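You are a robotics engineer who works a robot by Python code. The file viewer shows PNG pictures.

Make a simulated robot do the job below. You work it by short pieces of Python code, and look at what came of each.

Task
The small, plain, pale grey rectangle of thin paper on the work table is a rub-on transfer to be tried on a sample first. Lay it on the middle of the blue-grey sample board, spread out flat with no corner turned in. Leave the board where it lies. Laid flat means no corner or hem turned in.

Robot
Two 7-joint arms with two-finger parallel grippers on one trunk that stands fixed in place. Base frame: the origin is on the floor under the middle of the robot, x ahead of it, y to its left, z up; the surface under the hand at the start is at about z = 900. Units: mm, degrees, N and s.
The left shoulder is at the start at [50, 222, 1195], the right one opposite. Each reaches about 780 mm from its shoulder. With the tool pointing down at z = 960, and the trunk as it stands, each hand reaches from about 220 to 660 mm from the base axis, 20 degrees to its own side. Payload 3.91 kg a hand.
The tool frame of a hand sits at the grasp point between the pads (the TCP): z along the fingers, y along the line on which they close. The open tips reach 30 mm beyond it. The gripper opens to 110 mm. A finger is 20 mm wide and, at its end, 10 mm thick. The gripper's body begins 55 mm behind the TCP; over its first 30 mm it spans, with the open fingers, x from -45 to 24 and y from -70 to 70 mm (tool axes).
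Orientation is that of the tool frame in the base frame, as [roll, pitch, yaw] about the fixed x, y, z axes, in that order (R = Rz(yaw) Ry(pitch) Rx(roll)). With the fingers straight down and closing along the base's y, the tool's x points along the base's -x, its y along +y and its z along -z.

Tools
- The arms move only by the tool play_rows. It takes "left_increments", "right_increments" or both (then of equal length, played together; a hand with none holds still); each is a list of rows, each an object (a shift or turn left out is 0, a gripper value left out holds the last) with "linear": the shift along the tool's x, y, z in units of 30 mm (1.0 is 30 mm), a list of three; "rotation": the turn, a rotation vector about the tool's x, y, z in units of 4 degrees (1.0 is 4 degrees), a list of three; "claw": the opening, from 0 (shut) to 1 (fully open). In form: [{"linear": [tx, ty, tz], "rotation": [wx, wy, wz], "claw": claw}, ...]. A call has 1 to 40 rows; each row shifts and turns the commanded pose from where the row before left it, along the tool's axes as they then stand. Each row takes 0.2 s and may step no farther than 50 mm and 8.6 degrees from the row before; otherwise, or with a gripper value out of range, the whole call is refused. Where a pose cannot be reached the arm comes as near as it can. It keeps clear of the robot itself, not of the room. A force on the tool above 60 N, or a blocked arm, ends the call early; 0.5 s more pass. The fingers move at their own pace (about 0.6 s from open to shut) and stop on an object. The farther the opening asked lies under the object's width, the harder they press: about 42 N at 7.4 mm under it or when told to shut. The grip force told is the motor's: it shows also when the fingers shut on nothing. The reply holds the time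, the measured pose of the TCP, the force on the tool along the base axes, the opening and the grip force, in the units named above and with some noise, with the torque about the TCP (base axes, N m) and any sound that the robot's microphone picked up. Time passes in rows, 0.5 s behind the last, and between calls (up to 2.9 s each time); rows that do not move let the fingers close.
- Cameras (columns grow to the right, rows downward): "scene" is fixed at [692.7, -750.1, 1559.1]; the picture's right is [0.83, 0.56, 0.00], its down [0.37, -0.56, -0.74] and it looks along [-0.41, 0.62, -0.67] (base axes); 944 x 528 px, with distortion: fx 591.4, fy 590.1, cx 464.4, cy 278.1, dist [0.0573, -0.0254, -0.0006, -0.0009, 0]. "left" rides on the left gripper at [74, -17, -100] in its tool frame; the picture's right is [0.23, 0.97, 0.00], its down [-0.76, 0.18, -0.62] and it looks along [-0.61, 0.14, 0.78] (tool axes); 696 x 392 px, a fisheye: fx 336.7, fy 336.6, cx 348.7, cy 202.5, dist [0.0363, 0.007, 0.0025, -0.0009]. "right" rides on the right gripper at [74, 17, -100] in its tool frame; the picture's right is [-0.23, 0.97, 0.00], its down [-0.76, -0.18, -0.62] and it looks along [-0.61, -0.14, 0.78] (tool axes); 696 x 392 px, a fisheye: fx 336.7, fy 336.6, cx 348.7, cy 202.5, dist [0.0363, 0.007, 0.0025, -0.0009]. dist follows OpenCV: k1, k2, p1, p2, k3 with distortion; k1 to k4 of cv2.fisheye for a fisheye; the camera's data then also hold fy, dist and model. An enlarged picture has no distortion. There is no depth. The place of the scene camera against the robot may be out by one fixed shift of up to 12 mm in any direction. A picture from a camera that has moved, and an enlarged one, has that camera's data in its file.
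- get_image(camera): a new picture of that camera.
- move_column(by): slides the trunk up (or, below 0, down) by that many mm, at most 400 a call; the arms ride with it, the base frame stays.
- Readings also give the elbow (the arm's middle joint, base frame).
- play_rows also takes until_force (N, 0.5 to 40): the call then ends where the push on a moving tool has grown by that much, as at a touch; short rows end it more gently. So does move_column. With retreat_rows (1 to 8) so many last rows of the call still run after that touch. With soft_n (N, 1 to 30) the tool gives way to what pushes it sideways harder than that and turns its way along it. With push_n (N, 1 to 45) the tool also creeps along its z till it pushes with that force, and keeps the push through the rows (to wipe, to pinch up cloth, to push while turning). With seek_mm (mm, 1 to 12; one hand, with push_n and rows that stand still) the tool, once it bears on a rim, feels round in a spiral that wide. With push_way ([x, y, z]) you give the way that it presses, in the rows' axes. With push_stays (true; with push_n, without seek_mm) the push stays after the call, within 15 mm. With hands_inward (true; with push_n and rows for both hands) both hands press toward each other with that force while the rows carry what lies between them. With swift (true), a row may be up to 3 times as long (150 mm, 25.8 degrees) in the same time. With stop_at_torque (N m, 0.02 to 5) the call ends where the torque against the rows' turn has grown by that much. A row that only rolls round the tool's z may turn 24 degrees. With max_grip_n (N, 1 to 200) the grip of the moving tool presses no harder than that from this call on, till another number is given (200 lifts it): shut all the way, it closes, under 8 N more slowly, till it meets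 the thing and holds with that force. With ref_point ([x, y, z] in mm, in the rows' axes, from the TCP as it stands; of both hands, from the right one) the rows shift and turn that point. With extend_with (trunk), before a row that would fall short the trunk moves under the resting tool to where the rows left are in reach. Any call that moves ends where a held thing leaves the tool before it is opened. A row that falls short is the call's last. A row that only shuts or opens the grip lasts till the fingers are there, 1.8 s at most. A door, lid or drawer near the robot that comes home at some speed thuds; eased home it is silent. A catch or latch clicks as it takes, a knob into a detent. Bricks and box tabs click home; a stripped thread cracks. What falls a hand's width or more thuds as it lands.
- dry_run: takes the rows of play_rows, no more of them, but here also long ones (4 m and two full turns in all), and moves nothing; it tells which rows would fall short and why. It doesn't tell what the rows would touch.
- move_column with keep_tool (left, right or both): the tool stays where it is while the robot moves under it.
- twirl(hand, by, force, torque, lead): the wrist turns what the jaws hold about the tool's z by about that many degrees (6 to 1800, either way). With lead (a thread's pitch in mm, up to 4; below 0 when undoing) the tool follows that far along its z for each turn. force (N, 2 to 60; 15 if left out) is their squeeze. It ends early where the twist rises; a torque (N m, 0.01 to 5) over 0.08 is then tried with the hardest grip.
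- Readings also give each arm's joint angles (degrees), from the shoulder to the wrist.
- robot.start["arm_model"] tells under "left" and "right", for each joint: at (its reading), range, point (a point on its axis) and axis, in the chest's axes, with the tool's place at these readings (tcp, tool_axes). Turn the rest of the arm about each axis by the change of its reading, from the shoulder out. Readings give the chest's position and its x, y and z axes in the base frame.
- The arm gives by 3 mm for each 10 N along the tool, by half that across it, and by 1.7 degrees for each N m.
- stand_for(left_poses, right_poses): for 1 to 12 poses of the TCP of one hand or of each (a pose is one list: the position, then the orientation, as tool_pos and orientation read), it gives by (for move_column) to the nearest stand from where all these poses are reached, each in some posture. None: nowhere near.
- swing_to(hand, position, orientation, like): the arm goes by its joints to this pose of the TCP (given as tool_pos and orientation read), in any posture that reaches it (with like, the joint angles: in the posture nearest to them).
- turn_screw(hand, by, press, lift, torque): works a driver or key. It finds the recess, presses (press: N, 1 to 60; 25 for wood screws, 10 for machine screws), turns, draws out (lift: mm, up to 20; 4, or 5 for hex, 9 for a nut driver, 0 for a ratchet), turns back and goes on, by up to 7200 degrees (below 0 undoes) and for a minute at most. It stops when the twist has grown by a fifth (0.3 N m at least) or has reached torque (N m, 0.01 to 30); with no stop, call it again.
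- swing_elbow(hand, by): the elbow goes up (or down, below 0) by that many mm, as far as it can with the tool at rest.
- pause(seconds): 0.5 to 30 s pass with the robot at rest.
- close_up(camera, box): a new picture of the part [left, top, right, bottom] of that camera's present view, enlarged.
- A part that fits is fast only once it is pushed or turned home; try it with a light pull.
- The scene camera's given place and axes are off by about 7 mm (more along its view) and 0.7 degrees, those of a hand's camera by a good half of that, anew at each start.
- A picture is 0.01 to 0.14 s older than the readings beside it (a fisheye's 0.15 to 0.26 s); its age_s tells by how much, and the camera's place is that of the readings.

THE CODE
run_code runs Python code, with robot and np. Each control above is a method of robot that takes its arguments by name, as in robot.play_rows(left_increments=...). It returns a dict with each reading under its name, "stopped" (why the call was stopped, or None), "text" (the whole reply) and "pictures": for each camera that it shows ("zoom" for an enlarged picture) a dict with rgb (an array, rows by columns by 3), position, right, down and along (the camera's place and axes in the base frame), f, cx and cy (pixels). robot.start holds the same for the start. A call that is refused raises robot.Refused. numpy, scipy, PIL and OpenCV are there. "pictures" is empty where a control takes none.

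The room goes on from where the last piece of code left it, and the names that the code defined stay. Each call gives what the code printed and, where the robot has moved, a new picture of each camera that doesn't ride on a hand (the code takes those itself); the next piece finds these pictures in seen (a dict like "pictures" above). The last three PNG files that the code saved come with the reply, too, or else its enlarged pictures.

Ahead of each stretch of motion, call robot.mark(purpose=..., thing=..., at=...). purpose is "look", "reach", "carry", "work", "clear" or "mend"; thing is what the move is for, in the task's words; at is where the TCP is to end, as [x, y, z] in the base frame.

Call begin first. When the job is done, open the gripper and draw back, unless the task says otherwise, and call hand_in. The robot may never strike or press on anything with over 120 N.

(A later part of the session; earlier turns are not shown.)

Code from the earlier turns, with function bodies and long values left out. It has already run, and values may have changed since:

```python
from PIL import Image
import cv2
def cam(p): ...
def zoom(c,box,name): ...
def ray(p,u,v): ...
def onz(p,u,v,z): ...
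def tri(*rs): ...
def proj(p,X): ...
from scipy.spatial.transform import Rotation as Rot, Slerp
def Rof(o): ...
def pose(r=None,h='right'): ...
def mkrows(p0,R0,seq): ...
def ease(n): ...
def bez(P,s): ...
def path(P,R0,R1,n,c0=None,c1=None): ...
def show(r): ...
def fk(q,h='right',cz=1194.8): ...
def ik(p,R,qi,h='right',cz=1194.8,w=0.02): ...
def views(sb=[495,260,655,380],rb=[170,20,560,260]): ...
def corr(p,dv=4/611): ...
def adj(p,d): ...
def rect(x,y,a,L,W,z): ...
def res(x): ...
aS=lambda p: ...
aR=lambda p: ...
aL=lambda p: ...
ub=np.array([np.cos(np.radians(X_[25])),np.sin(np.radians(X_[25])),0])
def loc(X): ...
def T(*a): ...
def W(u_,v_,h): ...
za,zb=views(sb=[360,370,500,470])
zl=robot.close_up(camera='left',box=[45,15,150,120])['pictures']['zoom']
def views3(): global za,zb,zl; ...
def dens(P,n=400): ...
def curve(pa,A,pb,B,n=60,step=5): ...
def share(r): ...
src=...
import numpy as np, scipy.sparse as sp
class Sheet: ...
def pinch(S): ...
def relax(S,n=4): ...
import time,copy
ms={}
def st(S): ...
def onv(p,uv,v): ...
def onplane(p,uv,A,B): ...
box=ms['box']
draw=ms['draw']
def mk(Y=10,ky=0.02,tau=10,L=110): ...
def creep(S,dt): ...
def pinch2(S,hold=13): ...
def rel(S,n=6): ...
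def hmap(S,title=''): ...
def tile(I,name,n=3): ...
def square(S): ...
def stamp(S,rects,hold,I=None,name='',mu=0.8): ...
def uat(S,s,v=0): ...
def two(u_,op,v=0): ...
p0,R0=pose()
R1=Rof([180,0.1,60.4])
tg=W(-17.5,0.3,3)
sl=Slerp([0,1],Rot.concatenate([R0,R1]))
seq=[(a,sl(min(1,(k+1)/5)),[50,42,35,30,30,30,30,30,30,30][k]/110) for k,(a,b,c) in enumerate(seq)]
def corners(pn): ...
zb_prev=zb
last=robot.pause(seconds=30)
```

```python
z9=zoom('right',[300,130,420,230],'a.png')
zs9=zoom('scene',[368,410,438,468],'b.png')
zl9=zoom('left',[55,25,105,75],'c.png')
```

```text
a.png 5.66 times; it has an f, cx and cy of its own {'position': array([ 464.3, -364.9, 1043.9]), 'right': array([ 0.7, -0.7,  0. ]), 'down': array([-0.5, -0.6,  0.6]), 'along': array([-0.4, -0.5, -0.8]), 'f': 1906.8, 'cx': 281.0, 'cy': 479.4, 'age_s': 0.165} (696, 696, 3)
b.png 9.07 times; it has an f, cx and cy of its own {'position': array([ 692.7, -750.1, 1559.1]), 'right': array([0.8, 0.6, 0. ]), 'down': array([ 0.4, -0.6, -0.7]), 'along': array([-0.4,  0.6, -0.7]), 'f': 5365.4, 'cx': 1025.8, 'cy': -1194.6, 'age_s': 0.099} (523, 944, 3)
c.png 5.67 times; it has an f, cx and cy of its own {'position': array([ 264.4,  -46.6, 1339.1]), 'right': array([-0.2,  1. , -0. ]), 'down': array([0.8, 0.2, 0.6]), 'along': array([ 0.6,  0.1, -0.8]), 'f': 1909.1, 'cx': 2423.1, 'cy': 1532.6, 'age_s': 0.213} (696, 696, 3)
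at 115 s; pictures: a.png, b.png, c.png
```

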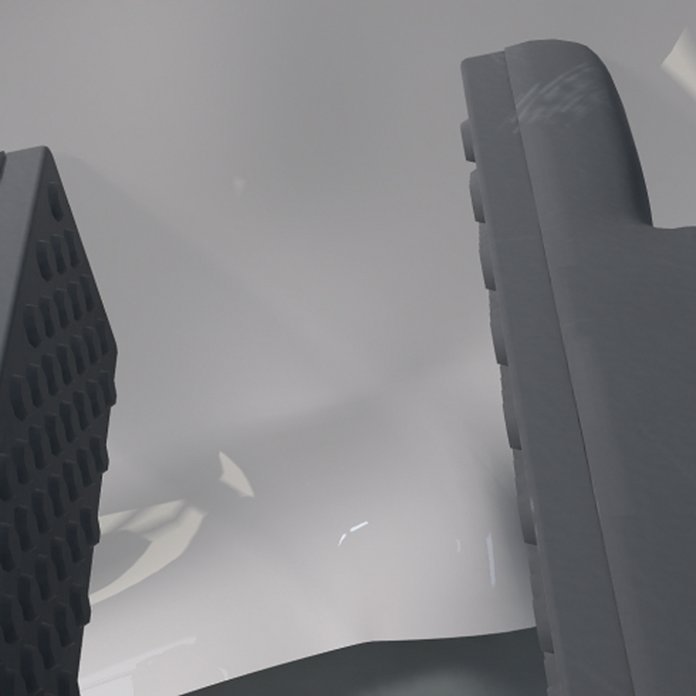

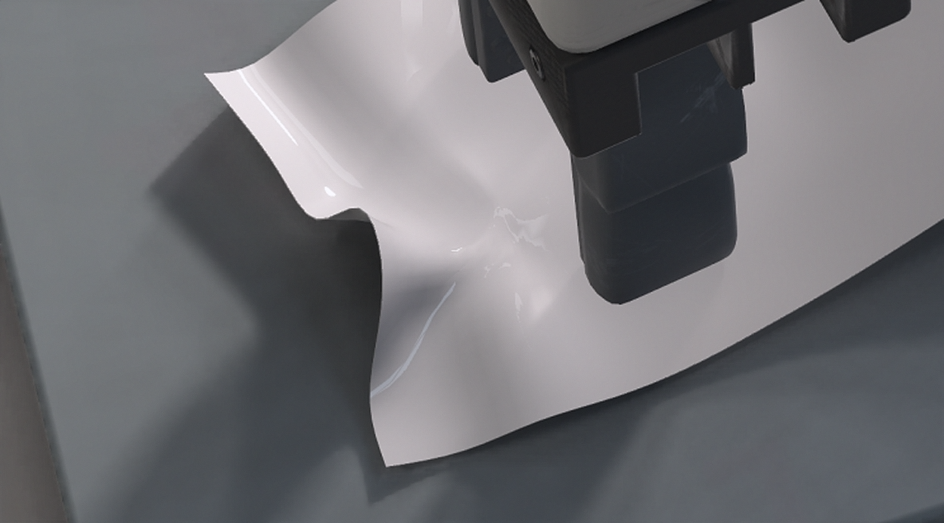

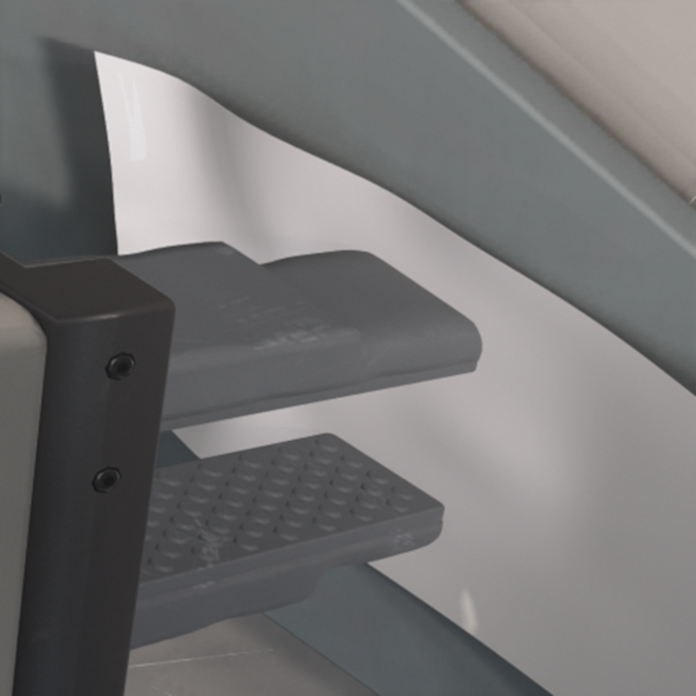

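```python
src2=src.replace("def __init__(s,ky=0.06,Y=20.,L=90.,nx=47,ny=29):","def __init__(s,ky=0.06,Y=20.,L=90.,nx=47,ny=29,alt=1,hv=0.15):\n        s.hv=hv")
src2=src2.replace("if (i+j)%2 else","if (alt==0 or (i+j)%2) else").replace("hv=0.15; mo","hv=s.hv; mo")
src2=src2.replace("s.boxes=[]","""s.boxes=[]
        nv=nx*ny; ts=[.25,.5,.75] if nx<22 else [.5]; vv=np.arange(nv)
        s.SE=np.vstack([np.c_[vv,np.where(vv==nv-1,vv-1,vv+1)]]+[s.E]*len(ts)); tt=np.concatenate([np.zeros(nv)]+[np.full(len(s.E),t) for t in ts]); s.SW=np.c_[1-tt,tt]
        s.Wm=sp.csr_matrix((s.SW.ravel(),(np.repeat(np.arange(len(tt)),2),s.SE.ravel())),shape=(len(tt),nv)); s.iv=s.idx(s.SE); s.nv=nv""")
src2=src2.replace("s.sdf(xp+b[4],b)","s.sdf(s.Wm@xp+b[4],b)")
src2=src2.replace("G=1e-6*(x-xp); G[:,2]+=s.g; Hv=np.tile(np.eye(3)*1e-6,(len(x),1,1)) if g else None",
"""X=s.Wm@x; Xp=s.Wm@xp; G=np.zeros_like(X); G[:s.nv]=1e-6*(x-xp); G[:s.nv,2]+=s.g
            if g: Hv=np.zeros((len(X),3,3)); Hv[:s.nv]=np.eye(3)*1e-6""")
src2=src2.replace("d,N=s.sdf(x,b); k=d<0","d,N=s.sdf(X,b); k=d<0").replace("u=x[k]-xp[k]-v","u=X[k]-Xp[k]-v").replace("u=x[k]-P","u=X[k]-P").replace("G=G.ravel()","G=(s.Wm.T@G).ravel()")
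src2=src2.replace("Hv[:,s.iv[1],s.iv[2]].ravel()","(Hv[:,s.iv[1]%3,s.iv[2]%3]*s.SW[:,s.iv[1]//3]*s.SW[:,s.iv[2]//3]).ravel()")
m2={}; exec(src2,m2)
def mk2(nx,ny,Y,ty,alt=1,hv=.15):
    S=m2['Sheet'](ky=1,Y=Y,L=110,nx=nx,ny=ny,alt=alt,hv=hv); S.kc=3.; S.ty=np.full(len(S.ty),np.radians(ty)); S.tc=S.ty; S.tau=1e9; return S
def pinch3(S):
    m=S.Wm@S.m; a=np.where((m[:,0]<5)&(abs(m[:,1])<9))[0]; b=np.where((m[:,0]>50)&(m[:,0]<57)&(abs(m[:,1])<9))[0]
    S.x[:,2]+=np.where(abs(S.m[:,0]-28)<22,2.1*(1+np.cos((S.m[:,0]-28)/22*np.pi)),0)
    for d in list(np.linspace(.5,19.2,28))+[19.2]*6:
        S.step([box(-1+d,8+d,-10,10,.2,mu=0),box(48-d,57-d,-10,10,.2,mu=0)],(np.r_[a,b],np.r_[m[a]+[d,0,0],m[b]-[d,0,0]]))
def sub(g,n=2):
    for _ in range(n):
        for ax in (0,1):
            g=np.moveaxis(g,ax,0); o=np.zeros((2*len(g)-1,)+g.shape[1:]); o[1::2]=(g[1:]+g[:-1])/2; o[2:-1:2]=(g[:-2]+6*g[1:-1]+g[2:])/8; o[0]=g[0]; o[-1]=g[-1]; g=np.moveaxis(o,0,ax)
    return g
L=[];SS={};t=time.time()
for key in [(17,11,0.1,45,0),(17,11,1,45,0),(17,11,0.3,45,1),(22,14,0.5,35,0)]:
    S=mk2(*key); pinch3(S); L.append((f'{key} pinch '+st(S),sub(S.grid()))); ms['relax'](S,6); L.append((f'{key} free '+st(S),sub(S.grid()))); SS[key]=S
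draw(L,'a.png'); print(time.time()-t)
```

```text
2.6527562141418457
at 115 s; pictures: a.png
```

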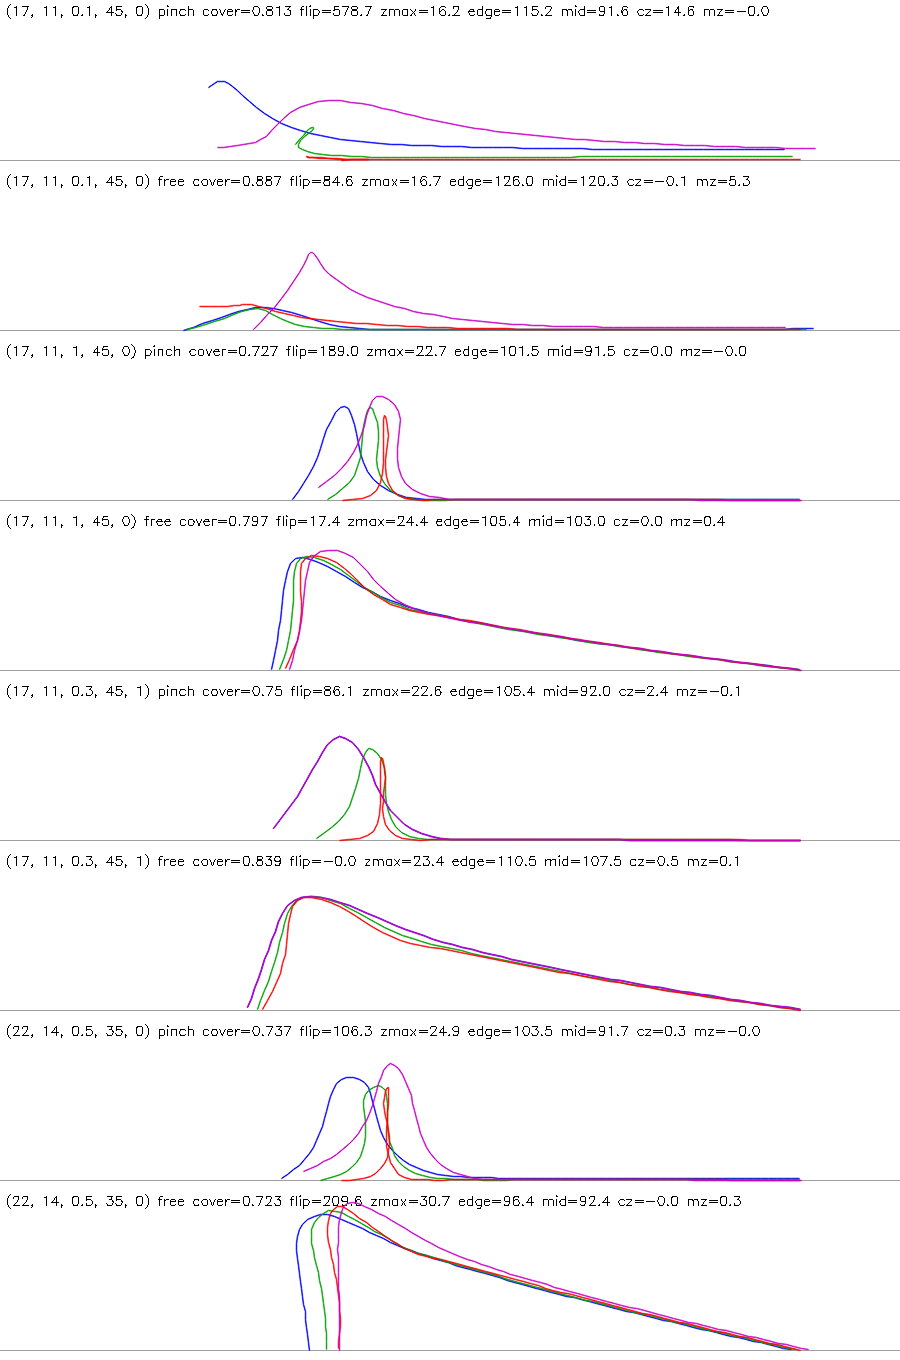

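```python
A=dens([(205,73),(240,120),(275,170),(305,213),(318,219),(335,215),(355,209),(370,218),(380,245),(382,290),(377,340),(370,390),(373,425),(386,466)],300)
RA=[ray(aS(zs9),*a) for a in A]
for uv in [(185,694),(270,667),(365,642),(430,640),(480,636),(533,627)]:
    r=ray(aR(z9),*uv); e=np.array([tri(r,q)[1][0] for q in RA]); ks=[k for k in range(1,299) if e[k]<=e[k-1] and e[k]<e[k+1] and e[k]<1.0]
    print(uv,[(A[k].round(),loc(tri(r,RA[k])[0]),e[k]) for k in ks], e.min())
print('apex',loc(onz(aS(zs9),505,235,914.7)),'far short',[loc(onz(aS(zs9),386,466,913.7+h)) for h in (0,3,6)])
```

```text
(185, 694) [(array([252., 137.]), array([-63.4,  12.5,   7.1]), np.float64(0.0))] 0.0
(270, 667) [(array([283., 182.]), array([-61. ,   4.4,   6.6]), np.float64(0.0))] 0.0
(365, 642) [(array([327., 217.]), array([-56.8,  -4.3,   8.6]), np.float64(0.0)), (array([330., 216.]), array([-56.5,  -4.4,   8.9]), np.float64(0.1)), (array([333., 215.]), array([-56.1,  -4.5,   9.1]), np.float64(0.2)), (array([336., 215.]), array([-55.7,  -4.6,   9.4]), np.float64(0.3)), (array([340., 214.]), array([-55.3,  -4.7,   9.7]), np.float64(0.4)), (array([343., 213.]), array([-55. ,  -4.8,  10. ]), np.float64(0.5)), (array([347., 211.]), array([-54.4,  -4.9,  10.5]), np.float64(0.7)), (array([351., 210.]), array([-54. ,  -5. ,  10.8]), np.float64(0.8)), (array([354., 209.]), array([-53.6,  -5.1,  11.1]), np.float64(0.9))] 0.0
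(430, 640) [(array([370., 218.]), array([-51.8,  -9.9,  14.1]), np.float64(0.0))] 0.0
(480, 636) [(array([378., 241.]), array([-51.5, -14. ,  14.3]), np.float64(0.0)), (array([380., 247.]), array([-51.7, -14.3,  13.8]), np.float64(0.3)), (array([380., 255.]), array([-52.1, -14.7,  13. ]), np.float64(0.7))] 0.0
(533, 627) [(array([381., 279.]), array([-52.5, -18.7,  12.6]), np.float64(0.0)), (array([382., 283.]), array([-52.7, -18.9,  12.1]), np.float64(0.2)), (array([382., 290.]), array([-53. , -19.2,  11.4]), np.float64(0.5)), (array([381., 295.]), array([-53.3, -19.4,  10.9]), np.float64(0.7)), (array([381., 300.]), array([-53.7, -19.6,  10.4]), np.float64(0.9))] 0.0
apex [-33.7 -10.3   1. ] far short [array([-58. , -38.7,   0. ]), array([-58.2, -40.4,   3. ]), array([-58.5, -42.2,   6. ])]
at 115 s; pictures: none, as the robot has not moved
```

```python
def enh(c,box_,name,n=4,lo=None):
    P=[robot.close_up(camera=c,box=box_)['pictures']['zoom'] for _ in range(n)]
    g=np.mean([p['rgb'].astype(float).mean(2) for p in P],0); g=cv2.GaussianBlur(g,(0,0),1.0)
    h=g-cv2.GaussianBlur(g,(0,0),18)
    Image.fromarray(np.uint8(np.clip(128+9*h+1.0*(g-np.median(g)),0,255))).save(name); return P[0]
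e1=enh('right',[325,160,395,225],'a.png'); e2=enh('scene',[385,425,420,452],'b.png')
```

```text
at 115 s; pictures: a.png, b.png
```

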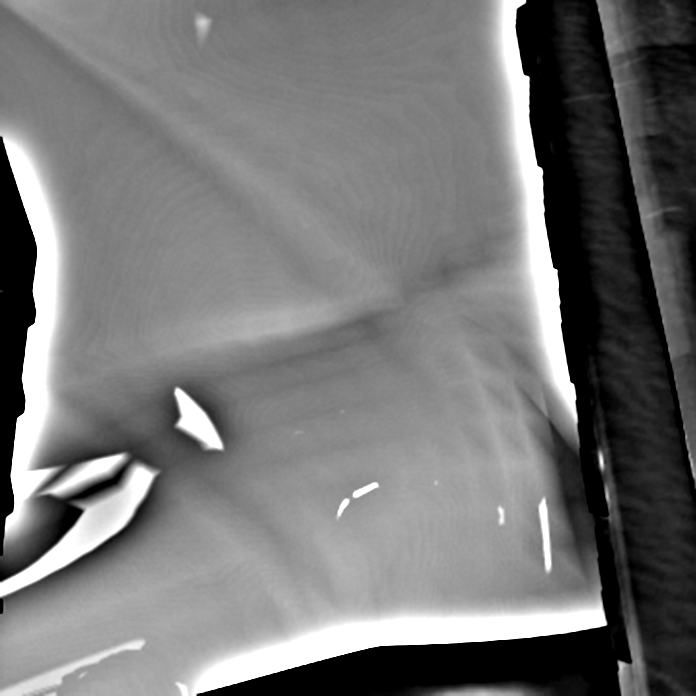

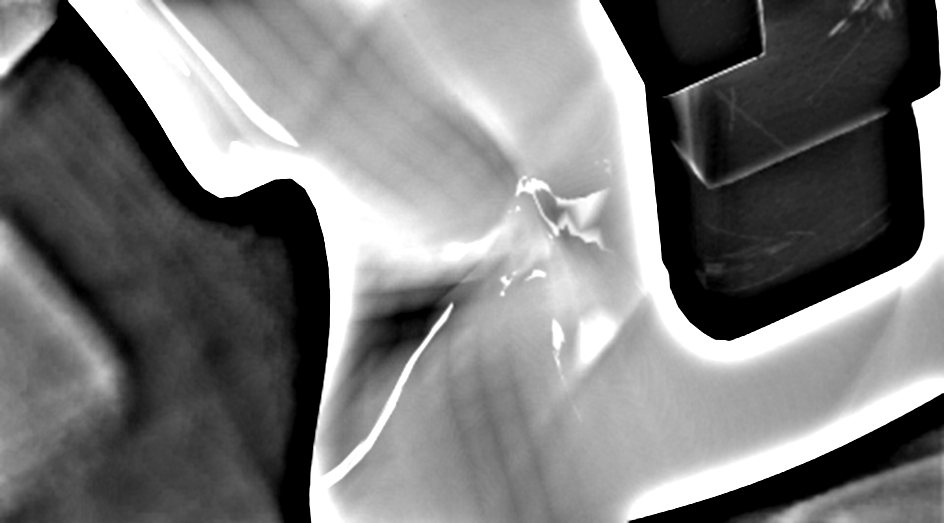

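```python
p0,R0=pose()
R0c=Rof([180,0,60.6]); R1=Rof([181.3,0,151])
tg=W(10,4,20)
seq=[(p0+[0,0,h],R0c,None) for h in (-3,0,3,7,12,18)]
w=np.array([2,5,8,8.4,8.4,8.4,8.4,8.4,8.4,8.4,8,5.5,2.7]);s_=np.cumsum(w)/w.sum()
sl=Slerp([0,1],Rot.concatenate([R0c,R1]))
a=p0+[0,0,18]
for k,s1 in enumerate(s_):
    P=a+(tg-a)*min(1,np.sin(min(1,1.3*s1)*np.pi/2)); P[2]=tg[2]+[2,5,6,6,6,5,5,4,3,2,1,0.5,0][k]
    seq.append((P,sl(min(s1,1)),(30 if k<7 else 38)/110))
rows=mkrows(p0-[0,0,5.5],R0c,seq)
d=robot.dry_run(right_increments=rows)['text']; print(d)
if d.startswith('every'):
    robot.mark(purpose='reach',thing='gathered middle of the rub-on transfer paper',at=W(10,4,0).tolist())
    last=robot.play_rows(right_increments=rows); show(last); print(loc(pose()[0]))
    views3()
```

```text
every row is in reach
stopped None
clock 119.2
right_tool_pos [426.1, -397.2, 959.9]
right_orientation [-178.5, -0.2, 151.4]
right_contact_force [0.1, 0.7, 0.4]
right_wrist_torque [0.0, 0.02, 0.0]
right_grip_width 38.3
right_finger_force 0.1
right_joint angles [61.6, 69.9, -63.1, 96.9, -100.1, 92.3, -126.6]
right_elbow [159.4, -495.1, 1147.8]
[ 9.1  4.1 46.2]
at 119 s; pictures: scene, a.png, b.png, c.png
```

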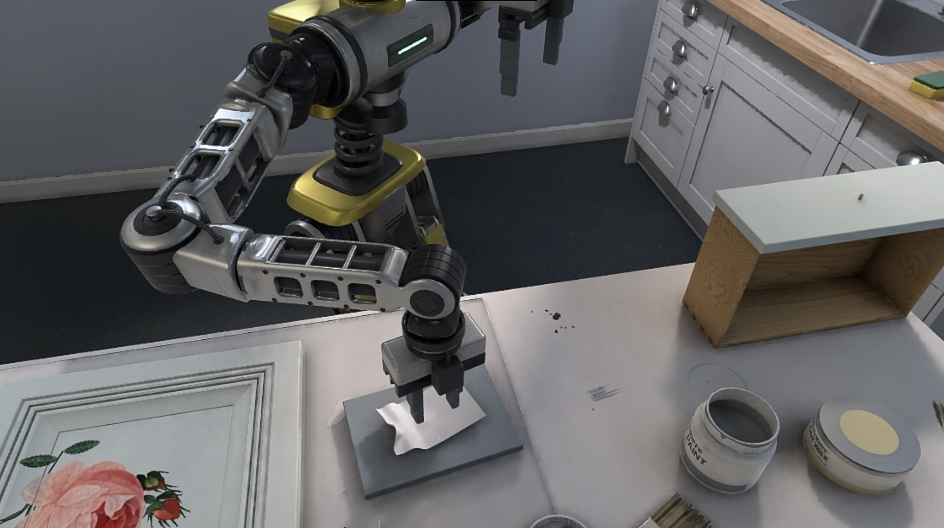

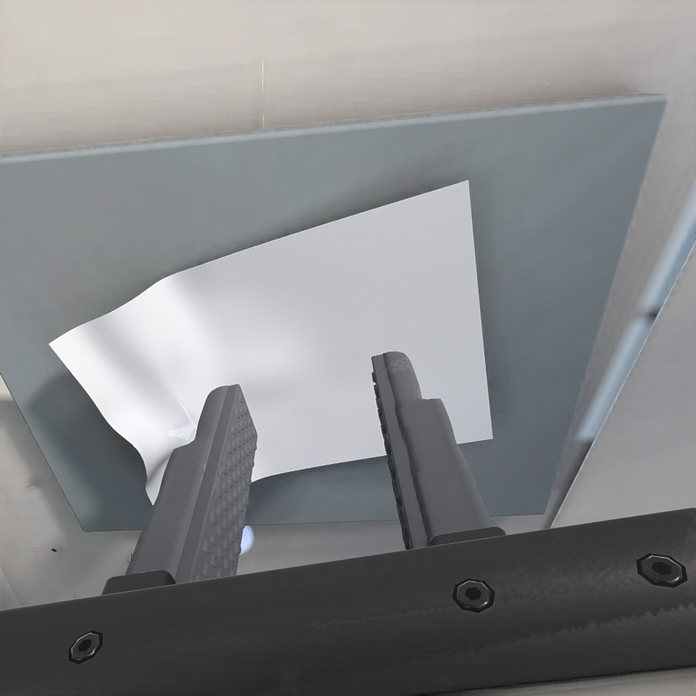

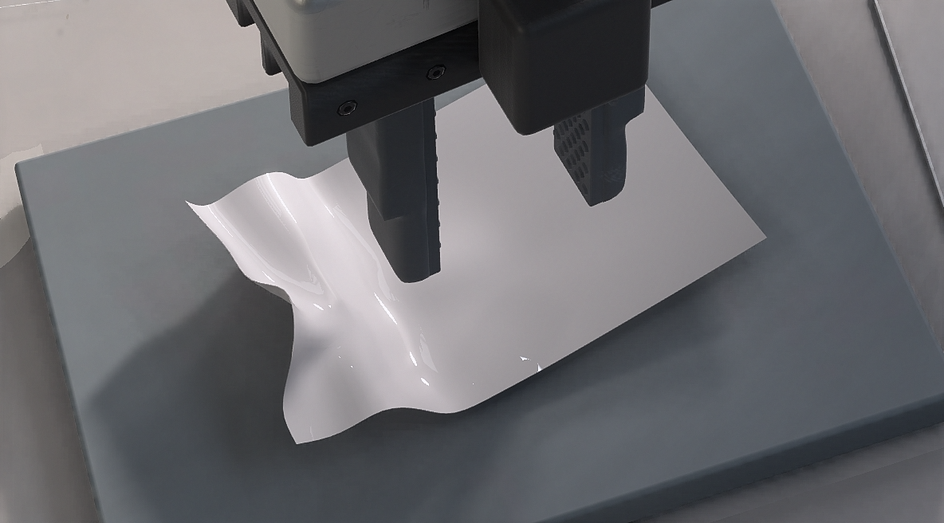

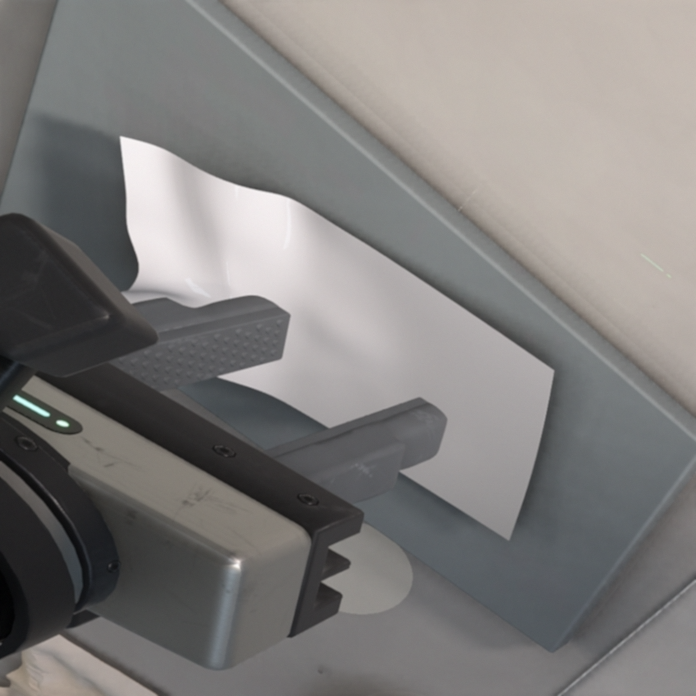

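```python
corners({'NL':dict(l=(554,370),r=(468,180)),'FL':dict(s=(767,237),l=(511,541),r=(493,439)),'NS':dict(s=(185,201),l=(120,136),r=(48,344)),
 'rip':dict(s=(292,301),l=(138,268),r=(141,457)),'ripfoot':dict(s=(248,278),l=(127,225),r=(108,424)),'nval':dict(s=(303,178),l=(290,198),r=(168,274))})
z10=zoom('right',[165,95,305,225],'a.png')
zs10=zoom('scene',[368,398,448,463],'b.png')
```

```text
NL (array([51.1, 56.6,  7.1]), [1.5, 1.5])
FL (array([ 69., -21.,  10.]), [0.5, 1.4, 1.2])
NS (array([-62.8,  27.4,  23. ]), [0.2, 0.6, 0.6])
rip (array([-46.6, -10. ,  26.1]), [0.6, 0.3, 0.6])
ripfoot (array([-54.2,   0.9,  23.9]), [0.3, 0.8, 1.1])
nval (array([-31.8,  38. ,   4. ]), [0.5, 1.0, 1.0])
a.png 4.23 times; it has an f, cx and cy of its own {'position': array([ 371.5, -345.9, 1058.7]), 'right': array([ 0.7,  0.7, -0. ]), 'down': array([ 0.6, -0.5,  0.6]), 'along': array([ 0.5, -0.4, -0.8]), 'f': 1422.7, 'cx': 881.5, 'cy': 553.8, 'age_s': 0.184} (696, 696, 3)
b.png 8.09 times; it has an f, cx and cy of its own {'position': array([ 692.7, -750.1, 1559.1]), 'right': array([0.8, 0.6, 0. ]), 'down': array([ 0.4, -0.6, -0.7]), 'along': array([-0.4,  0.6, -0.7]), 'f': 4787.1, 'cx': 926.4, 'cy': -969.4, 'age_s': 0.052} (523, 944, 3)
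at 119 s; pictures: a.png, b.png
```

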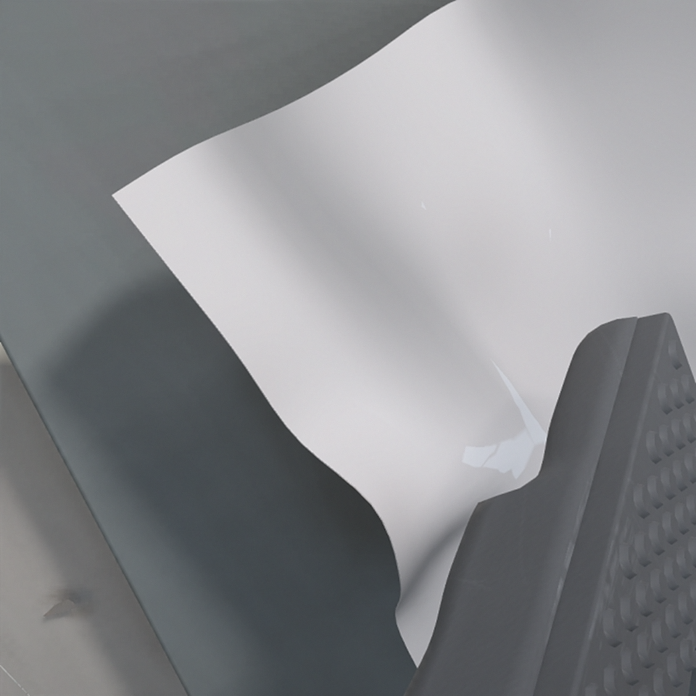

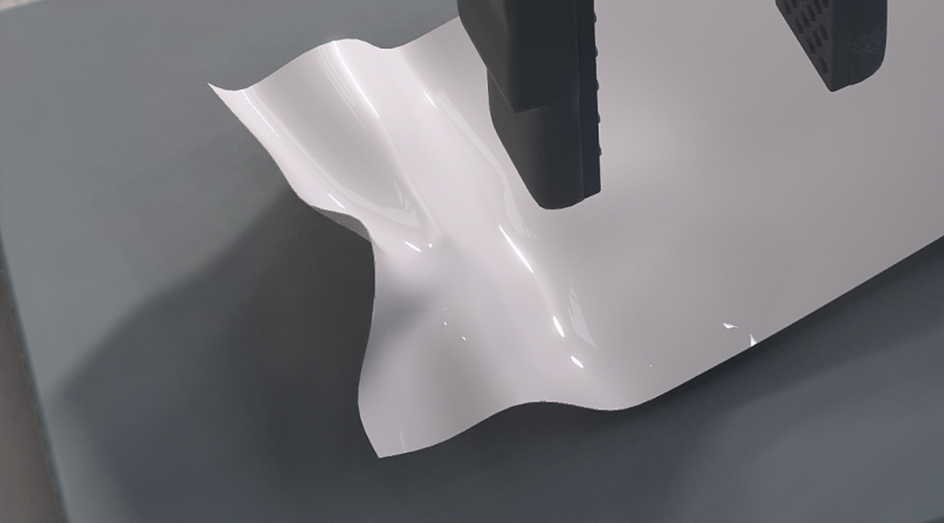

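```python
p0,R0=pose()
R1=Rof([181.5,0,155.4]); up=Rot.from_euler('z',13,degrees=True).apply(ub)
tg=W(10,4.7,1.5)
robot.mark(purpose='work',thing='smooth the rub-on transfer paper flat',at=(W(10,4.7,0)-18*up).tolist())
last=robot.play_rows(right_increments=mkrows(p0,R0,path([p0,tg+[0,0,10],tg],R0,R1,5)))
p0,R0=pose(); print(loc(p0))
seq=[(p0-[0,0,1],R0,None)]*3; n=9
for k in range(1,n+1): seq.append((p0-[0,0,1]-up*18*k/n,R0,(38+36*k/n)/110))
last=robot.play_rows(right_increments=mkrows(p0,R0,seq),push_n=9); show(last); share(last); print(loc(pose()[0]))
views3()
```

```text
[10.   3.9 32.4]
stopped None
clock 123.4
right_tool_pos [419.9, -411.1, 943.6]
right_orientation [-179.4, 0.2, 155.0]
right_contact_force [1.3, 2.1, 8.0]
right_wrist_torque [0.4, -0.15, -0.02]
right_grip_width 74.3
right_finger_force 0.5
right_joint angles [58.9, 72.1, -63.5, 96.3, -100.0, 88.1, -132.7]
right_elbow [149.4, -501.6, 1145.9]
F(u,v,z) 2.5 0.2 8.0 centre of pressure u 41.8 v 14.7
[-5.7  0.5 29.9]
at 124 s; pictures: scene, a.png, b.png, c.png
```

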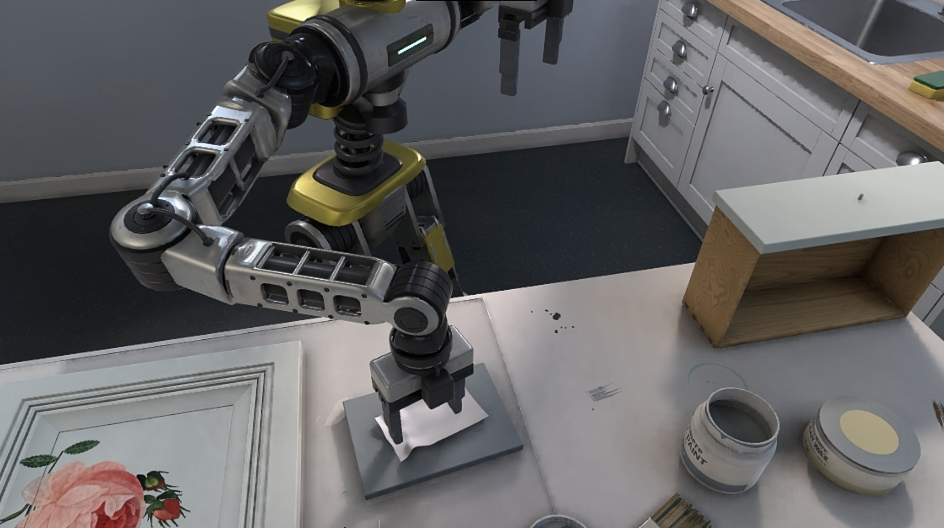

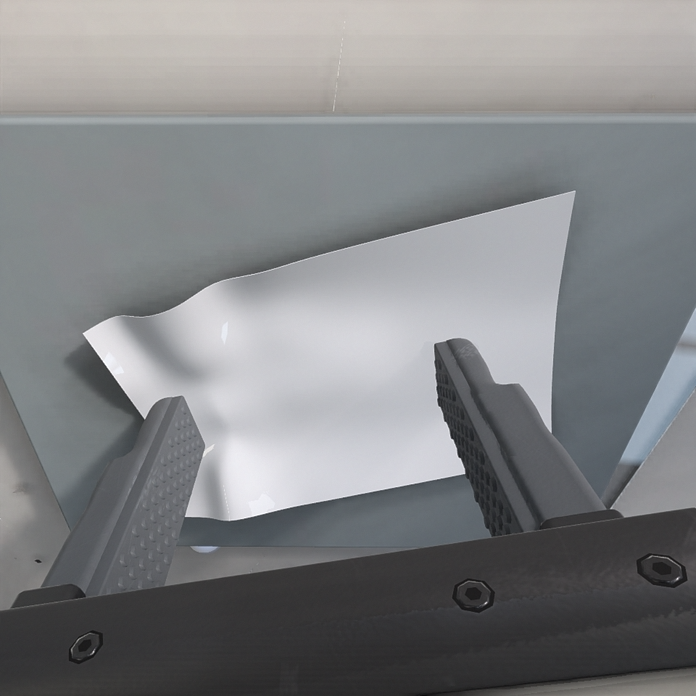

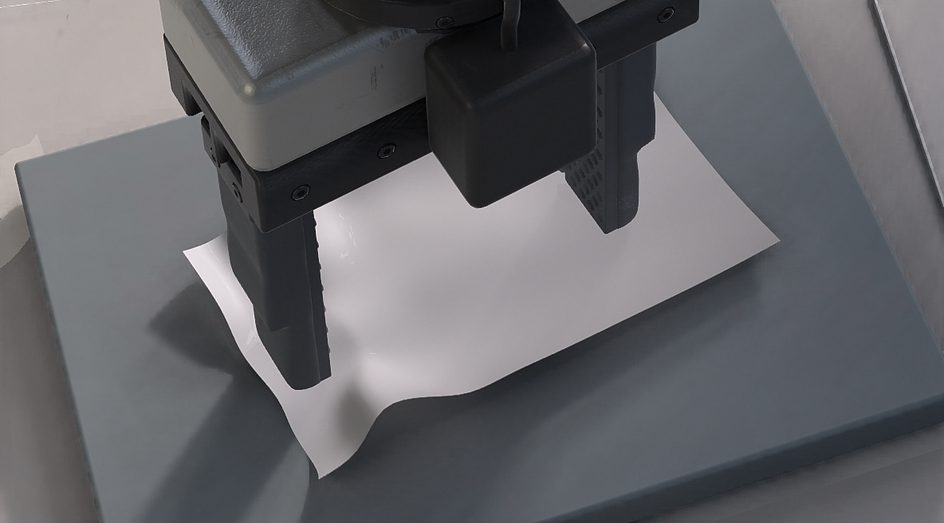

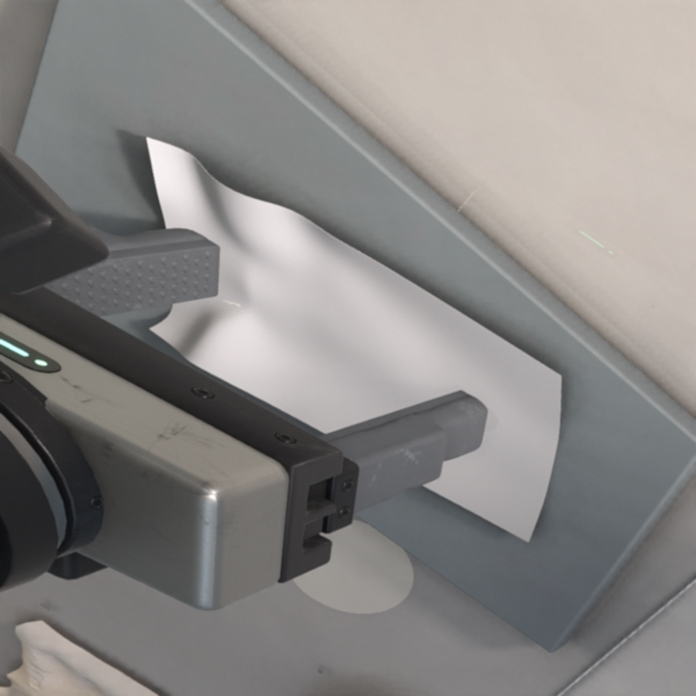

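```python
def tl(X):
    p,R=pose(); return R.inv().apply(X-p)
for uv in [(240,352),(255,374),(280,406)]: print('short',[tl(onz(aS(zb),*uv,913.7+h))[:2] for h in (1,3)])
for uv in [(140,414)]: print('short r',[tl(onz(aR(za),*uv,913.7+h))[:2] for h in (1,3)])
for uv in [(166,229),(169,310)]: print('short l',[tl(onz(aL(zl),*uv,913.7+h))[:2] for h in (1,3)])
for uv in [(557,310),(553,350),(552,400)]: print('long',[tl(onz(aR(za),*uv,913.7+h))[:2] for h in (0.5,2)])
corners({'NL':dict(l=(562,376),r=(576,190)),'FL':dict(s=(780,240),l=(530,543)),'NS':dict(s=(183,251),l=(145,136),r=(82,334)),'FS':dict(s=(320,479),l=(150,328))})
```

```text
short [array([  7.9, -52.5]), array([  6.7, -53. ])]
short [array([  0.7, -52.2]), array([ -0.5, -52.6])]
short [array([-10.1, -51. ]), array([-11.3, -51.5])]
short r [array([  6., -54.]), array([  7. , -52.9])]
short l [array([  1.9, -55.4]), array([  3.3, -53.9])]
short l [array([-28.9, -54.1]), array([-27.4, -52.6])]
long [array([12.1, 71.7]), array([12.8, 71.1])]
long [array([ 0. , 71.7]), array([ 0.9, 71. ])]
long [array([-17.3,  72.7]), array([-16.2,  72.1])]
NL (array([53.5, 57.5,  8.5]), [0.5, 0.5])
FL (array([ 72.6, -19.9,   6.2]), [0.0, 0.0])
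NS (array([-66.4,  23.9,   9.2]), [0.9, 1.0, 0.8])
FS (array([-50.7, -46. ,   8. ]), [0.6, 0.6])
at 124 s; pictures: none, as the robot has not moved
```

```python
def share(r):
    R=Rof(r['right_orientation']); y=R.apply([0,1,0]); x=R.apply([1,0,0])
    F=np.array(r.get('right_mean force',r['right_contact_force']));Tq=np.array(r['right_wrist_torque'])
    d=(-Tq@x-0.03*(F@y))/max(F[2],1)*1000; dv=(Tq@y-0.03*(F@x))/max(F[2],1)*1000
    print('F(y,x,z)',round(F@y,1),round(F@x,1),F[2],'CoP y',round(d,1),'x',round(dv,1),'grip',r['right_grip_width'],r['right_finger_force'],r['right_orientation']); return d
robot.mark(purpose='work',thing='spread the rub-on transfer paper taut',at=pose()[0].tolist())
last=robot.play_rows(right_increments=[{'rotation':[-0.7/4,0,0]}]*2+[{}]*5,push_n=30); d=share(last); print(loc(pose()[0]))
if abs(d)<18:
    last=robot.play_rows(right_increments=[{'claw':79.5/110}]+[{}]*3,push_n=30); share(last); print(loc(pose()[0]))
views3()
```

```text
F(y,x,z) 0.7 1.3 29.59 CoP y -7.8 x 7.3 grip 73.7 0.1 [180.0, 0.4, 154.9]
[-6.  -1.2 30. ]
F(y,x,z) -1.2 0.7 29.54 CoP y 0.3 x 6.8 grip 77.7 0.0 [-180.0, 0.7, 154.7]
[-6.4 -1.5 30. ]
at 126 s; pictures: scene, a.png, b.png, c.png
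```

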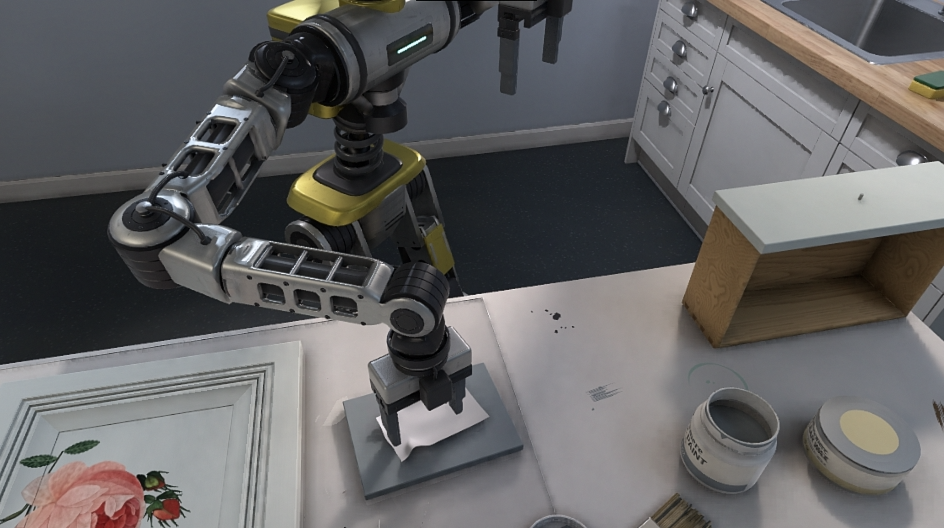

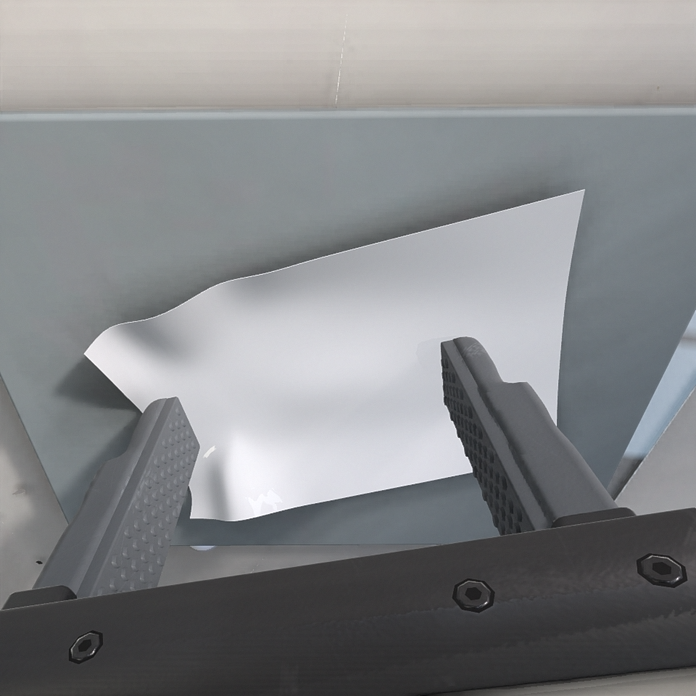

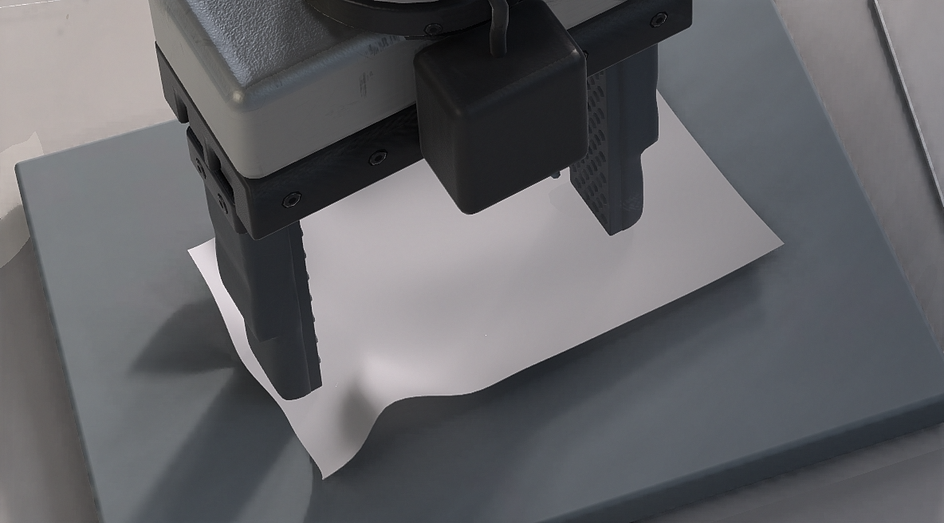

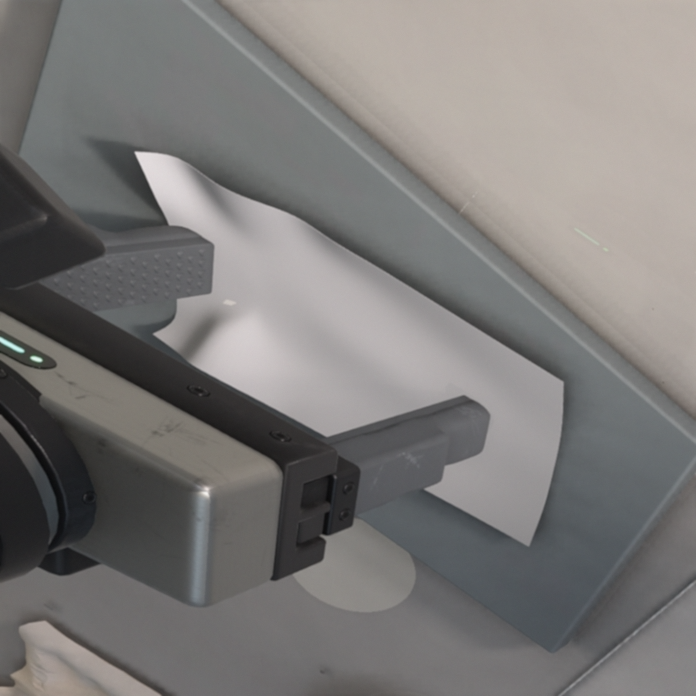

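```python
for uv in [(238,355),(252,376),(275,402)]: print('short',[tl(onz(aS(zb),*uv,913.7+h))[:2] for h in (0.5,2)])
for uv in [(140,410)]: print('short r',[tl(onz(aR(za),*uv,913.7+h))[:2] for h in (0.5,2)])
for uv in [(564,310),(560,350),(557,400)]: print('long',[tl(onz(aR(za),*uv,913.7+h))[:2] for h in (0.5,2)])
corners({'NL':dict(l=(563,381),r=(585,189)),'FL':dict(s=(784,244),l=(529,546)),'NS':dict(s=(187,250),l=(134,152),r=(83,353)),'FS':dict(s=(323,479),l=(152,334))})
e1=enh('right',[225,85,400,225],'a.png',2); e2=enh('scene',[375,410,450,465],'b.png',2); t=zoom('scene',[375,418,435,465],'c.png')
```

```text
short [array([  9.5, -52.4]), array([  8.6, -52.7])]
short [array([  2.6, -52.1]), array([  1.7, -52.4])]
short [array([ -6.5, -50.6]), array([ -7.4, -50.9])]
short r [array([  7.5, -53. ]), array([  8.3, -52.2])]
long [array([11.6, 73.4]), array([12.4, 72.7])]
long [array([-0.4, 73.5]), array([ 0.4, 72.8])]
long [array([-17.7,  74.2]), array([-16.7,  73.5])]
NL (array([54.1, 55.7,  9.3]), [0.1, 0.1])
FL (array([ 72.6, -21.9,   7.2]), [0.2, 0.2])
NS (array([-65.4,  19.7,  14.8]), [0.4, 1.2, 1.1])
FS (array([-50.2, -47.3,   9.8]), [0.5, 0.5])
c.png 11.19 times; it has an f, cx and cy of its own {'position': array([ 692.7, -750.1, 1559.1]), 'right': array([0.8, 0.6, 0. ]), 'down': array([ 0.4, -0.6, -0.7]), 'along': array([-0.4,  0.6, -0.7]), 'f': 6617.6, 'cx': 1132.9, 'cy': -1562.6, 'age_s': 0.051} (523, 944, 3)
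at 126 s; pictures: a.png, b.png, c.png
```

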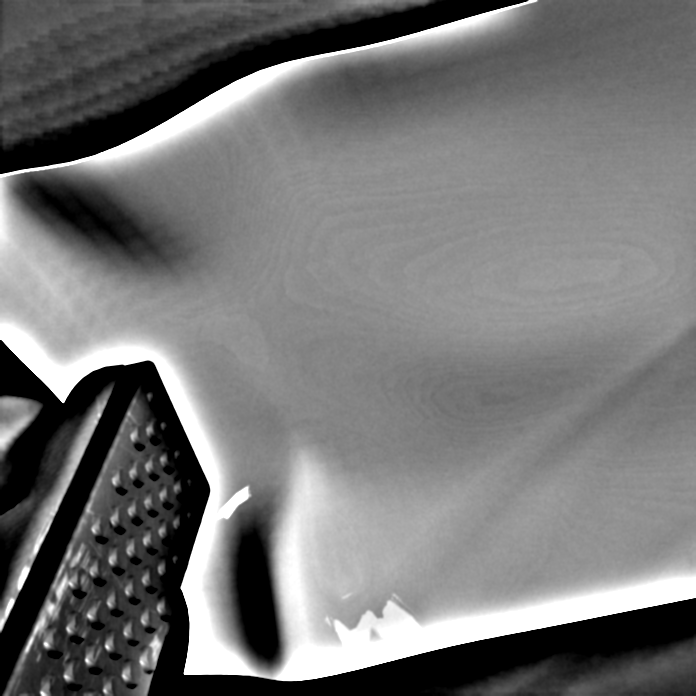

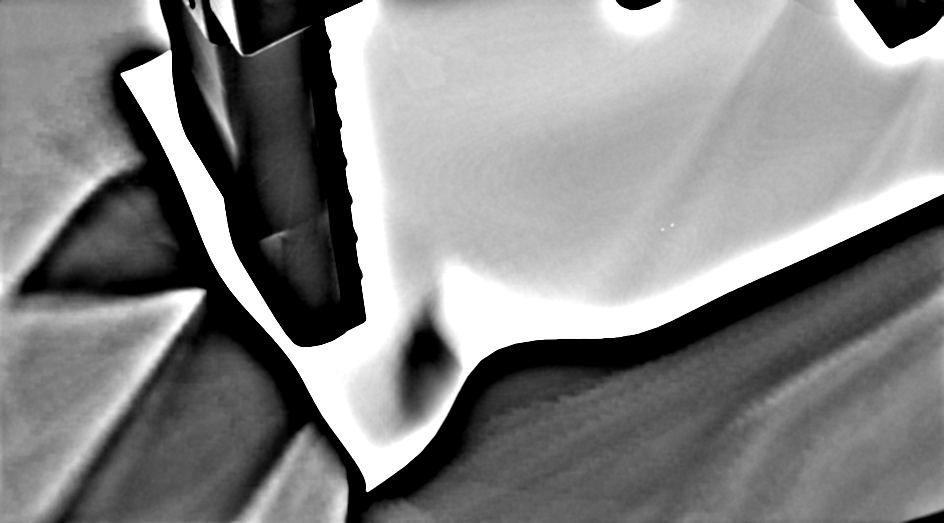

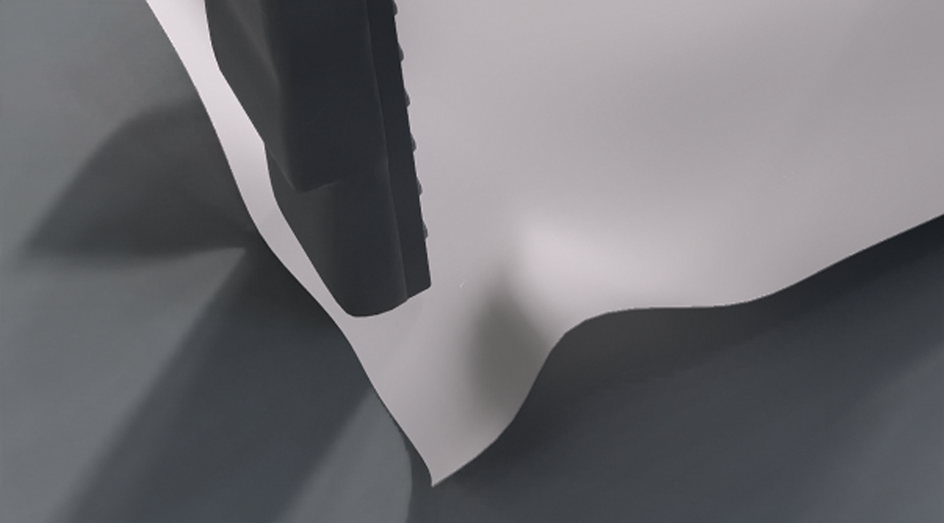

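```python
print('at first touch',[tl(onz(aR(za),*uv,914.0))[:2] for uv in [(178,289),(261,505),(641,441),(667,330)]])
za_prev=za
last=robot.pause(seconds=20); share(last)
views3()
Image.fromarray(np.uint8(np.clip(128+3*(za['rgb'].astype(int)-za_prev['rgb']),0,255))).save('c.png')
```

```text
at first touch [array([ 40.1, -26.9]), array([-40.6, -27.8]), array([-40.6, 102.9]), array([ -0.9, 102.3])]
F(y,x,z) -0.1 -0.1 29.06 CoP y 0.7 x 6.9 grip 77.8 0.0 [-180.0, 0.7, 154.7]
at 146 s; pictures: scene, a.png, b.png, c.png
```

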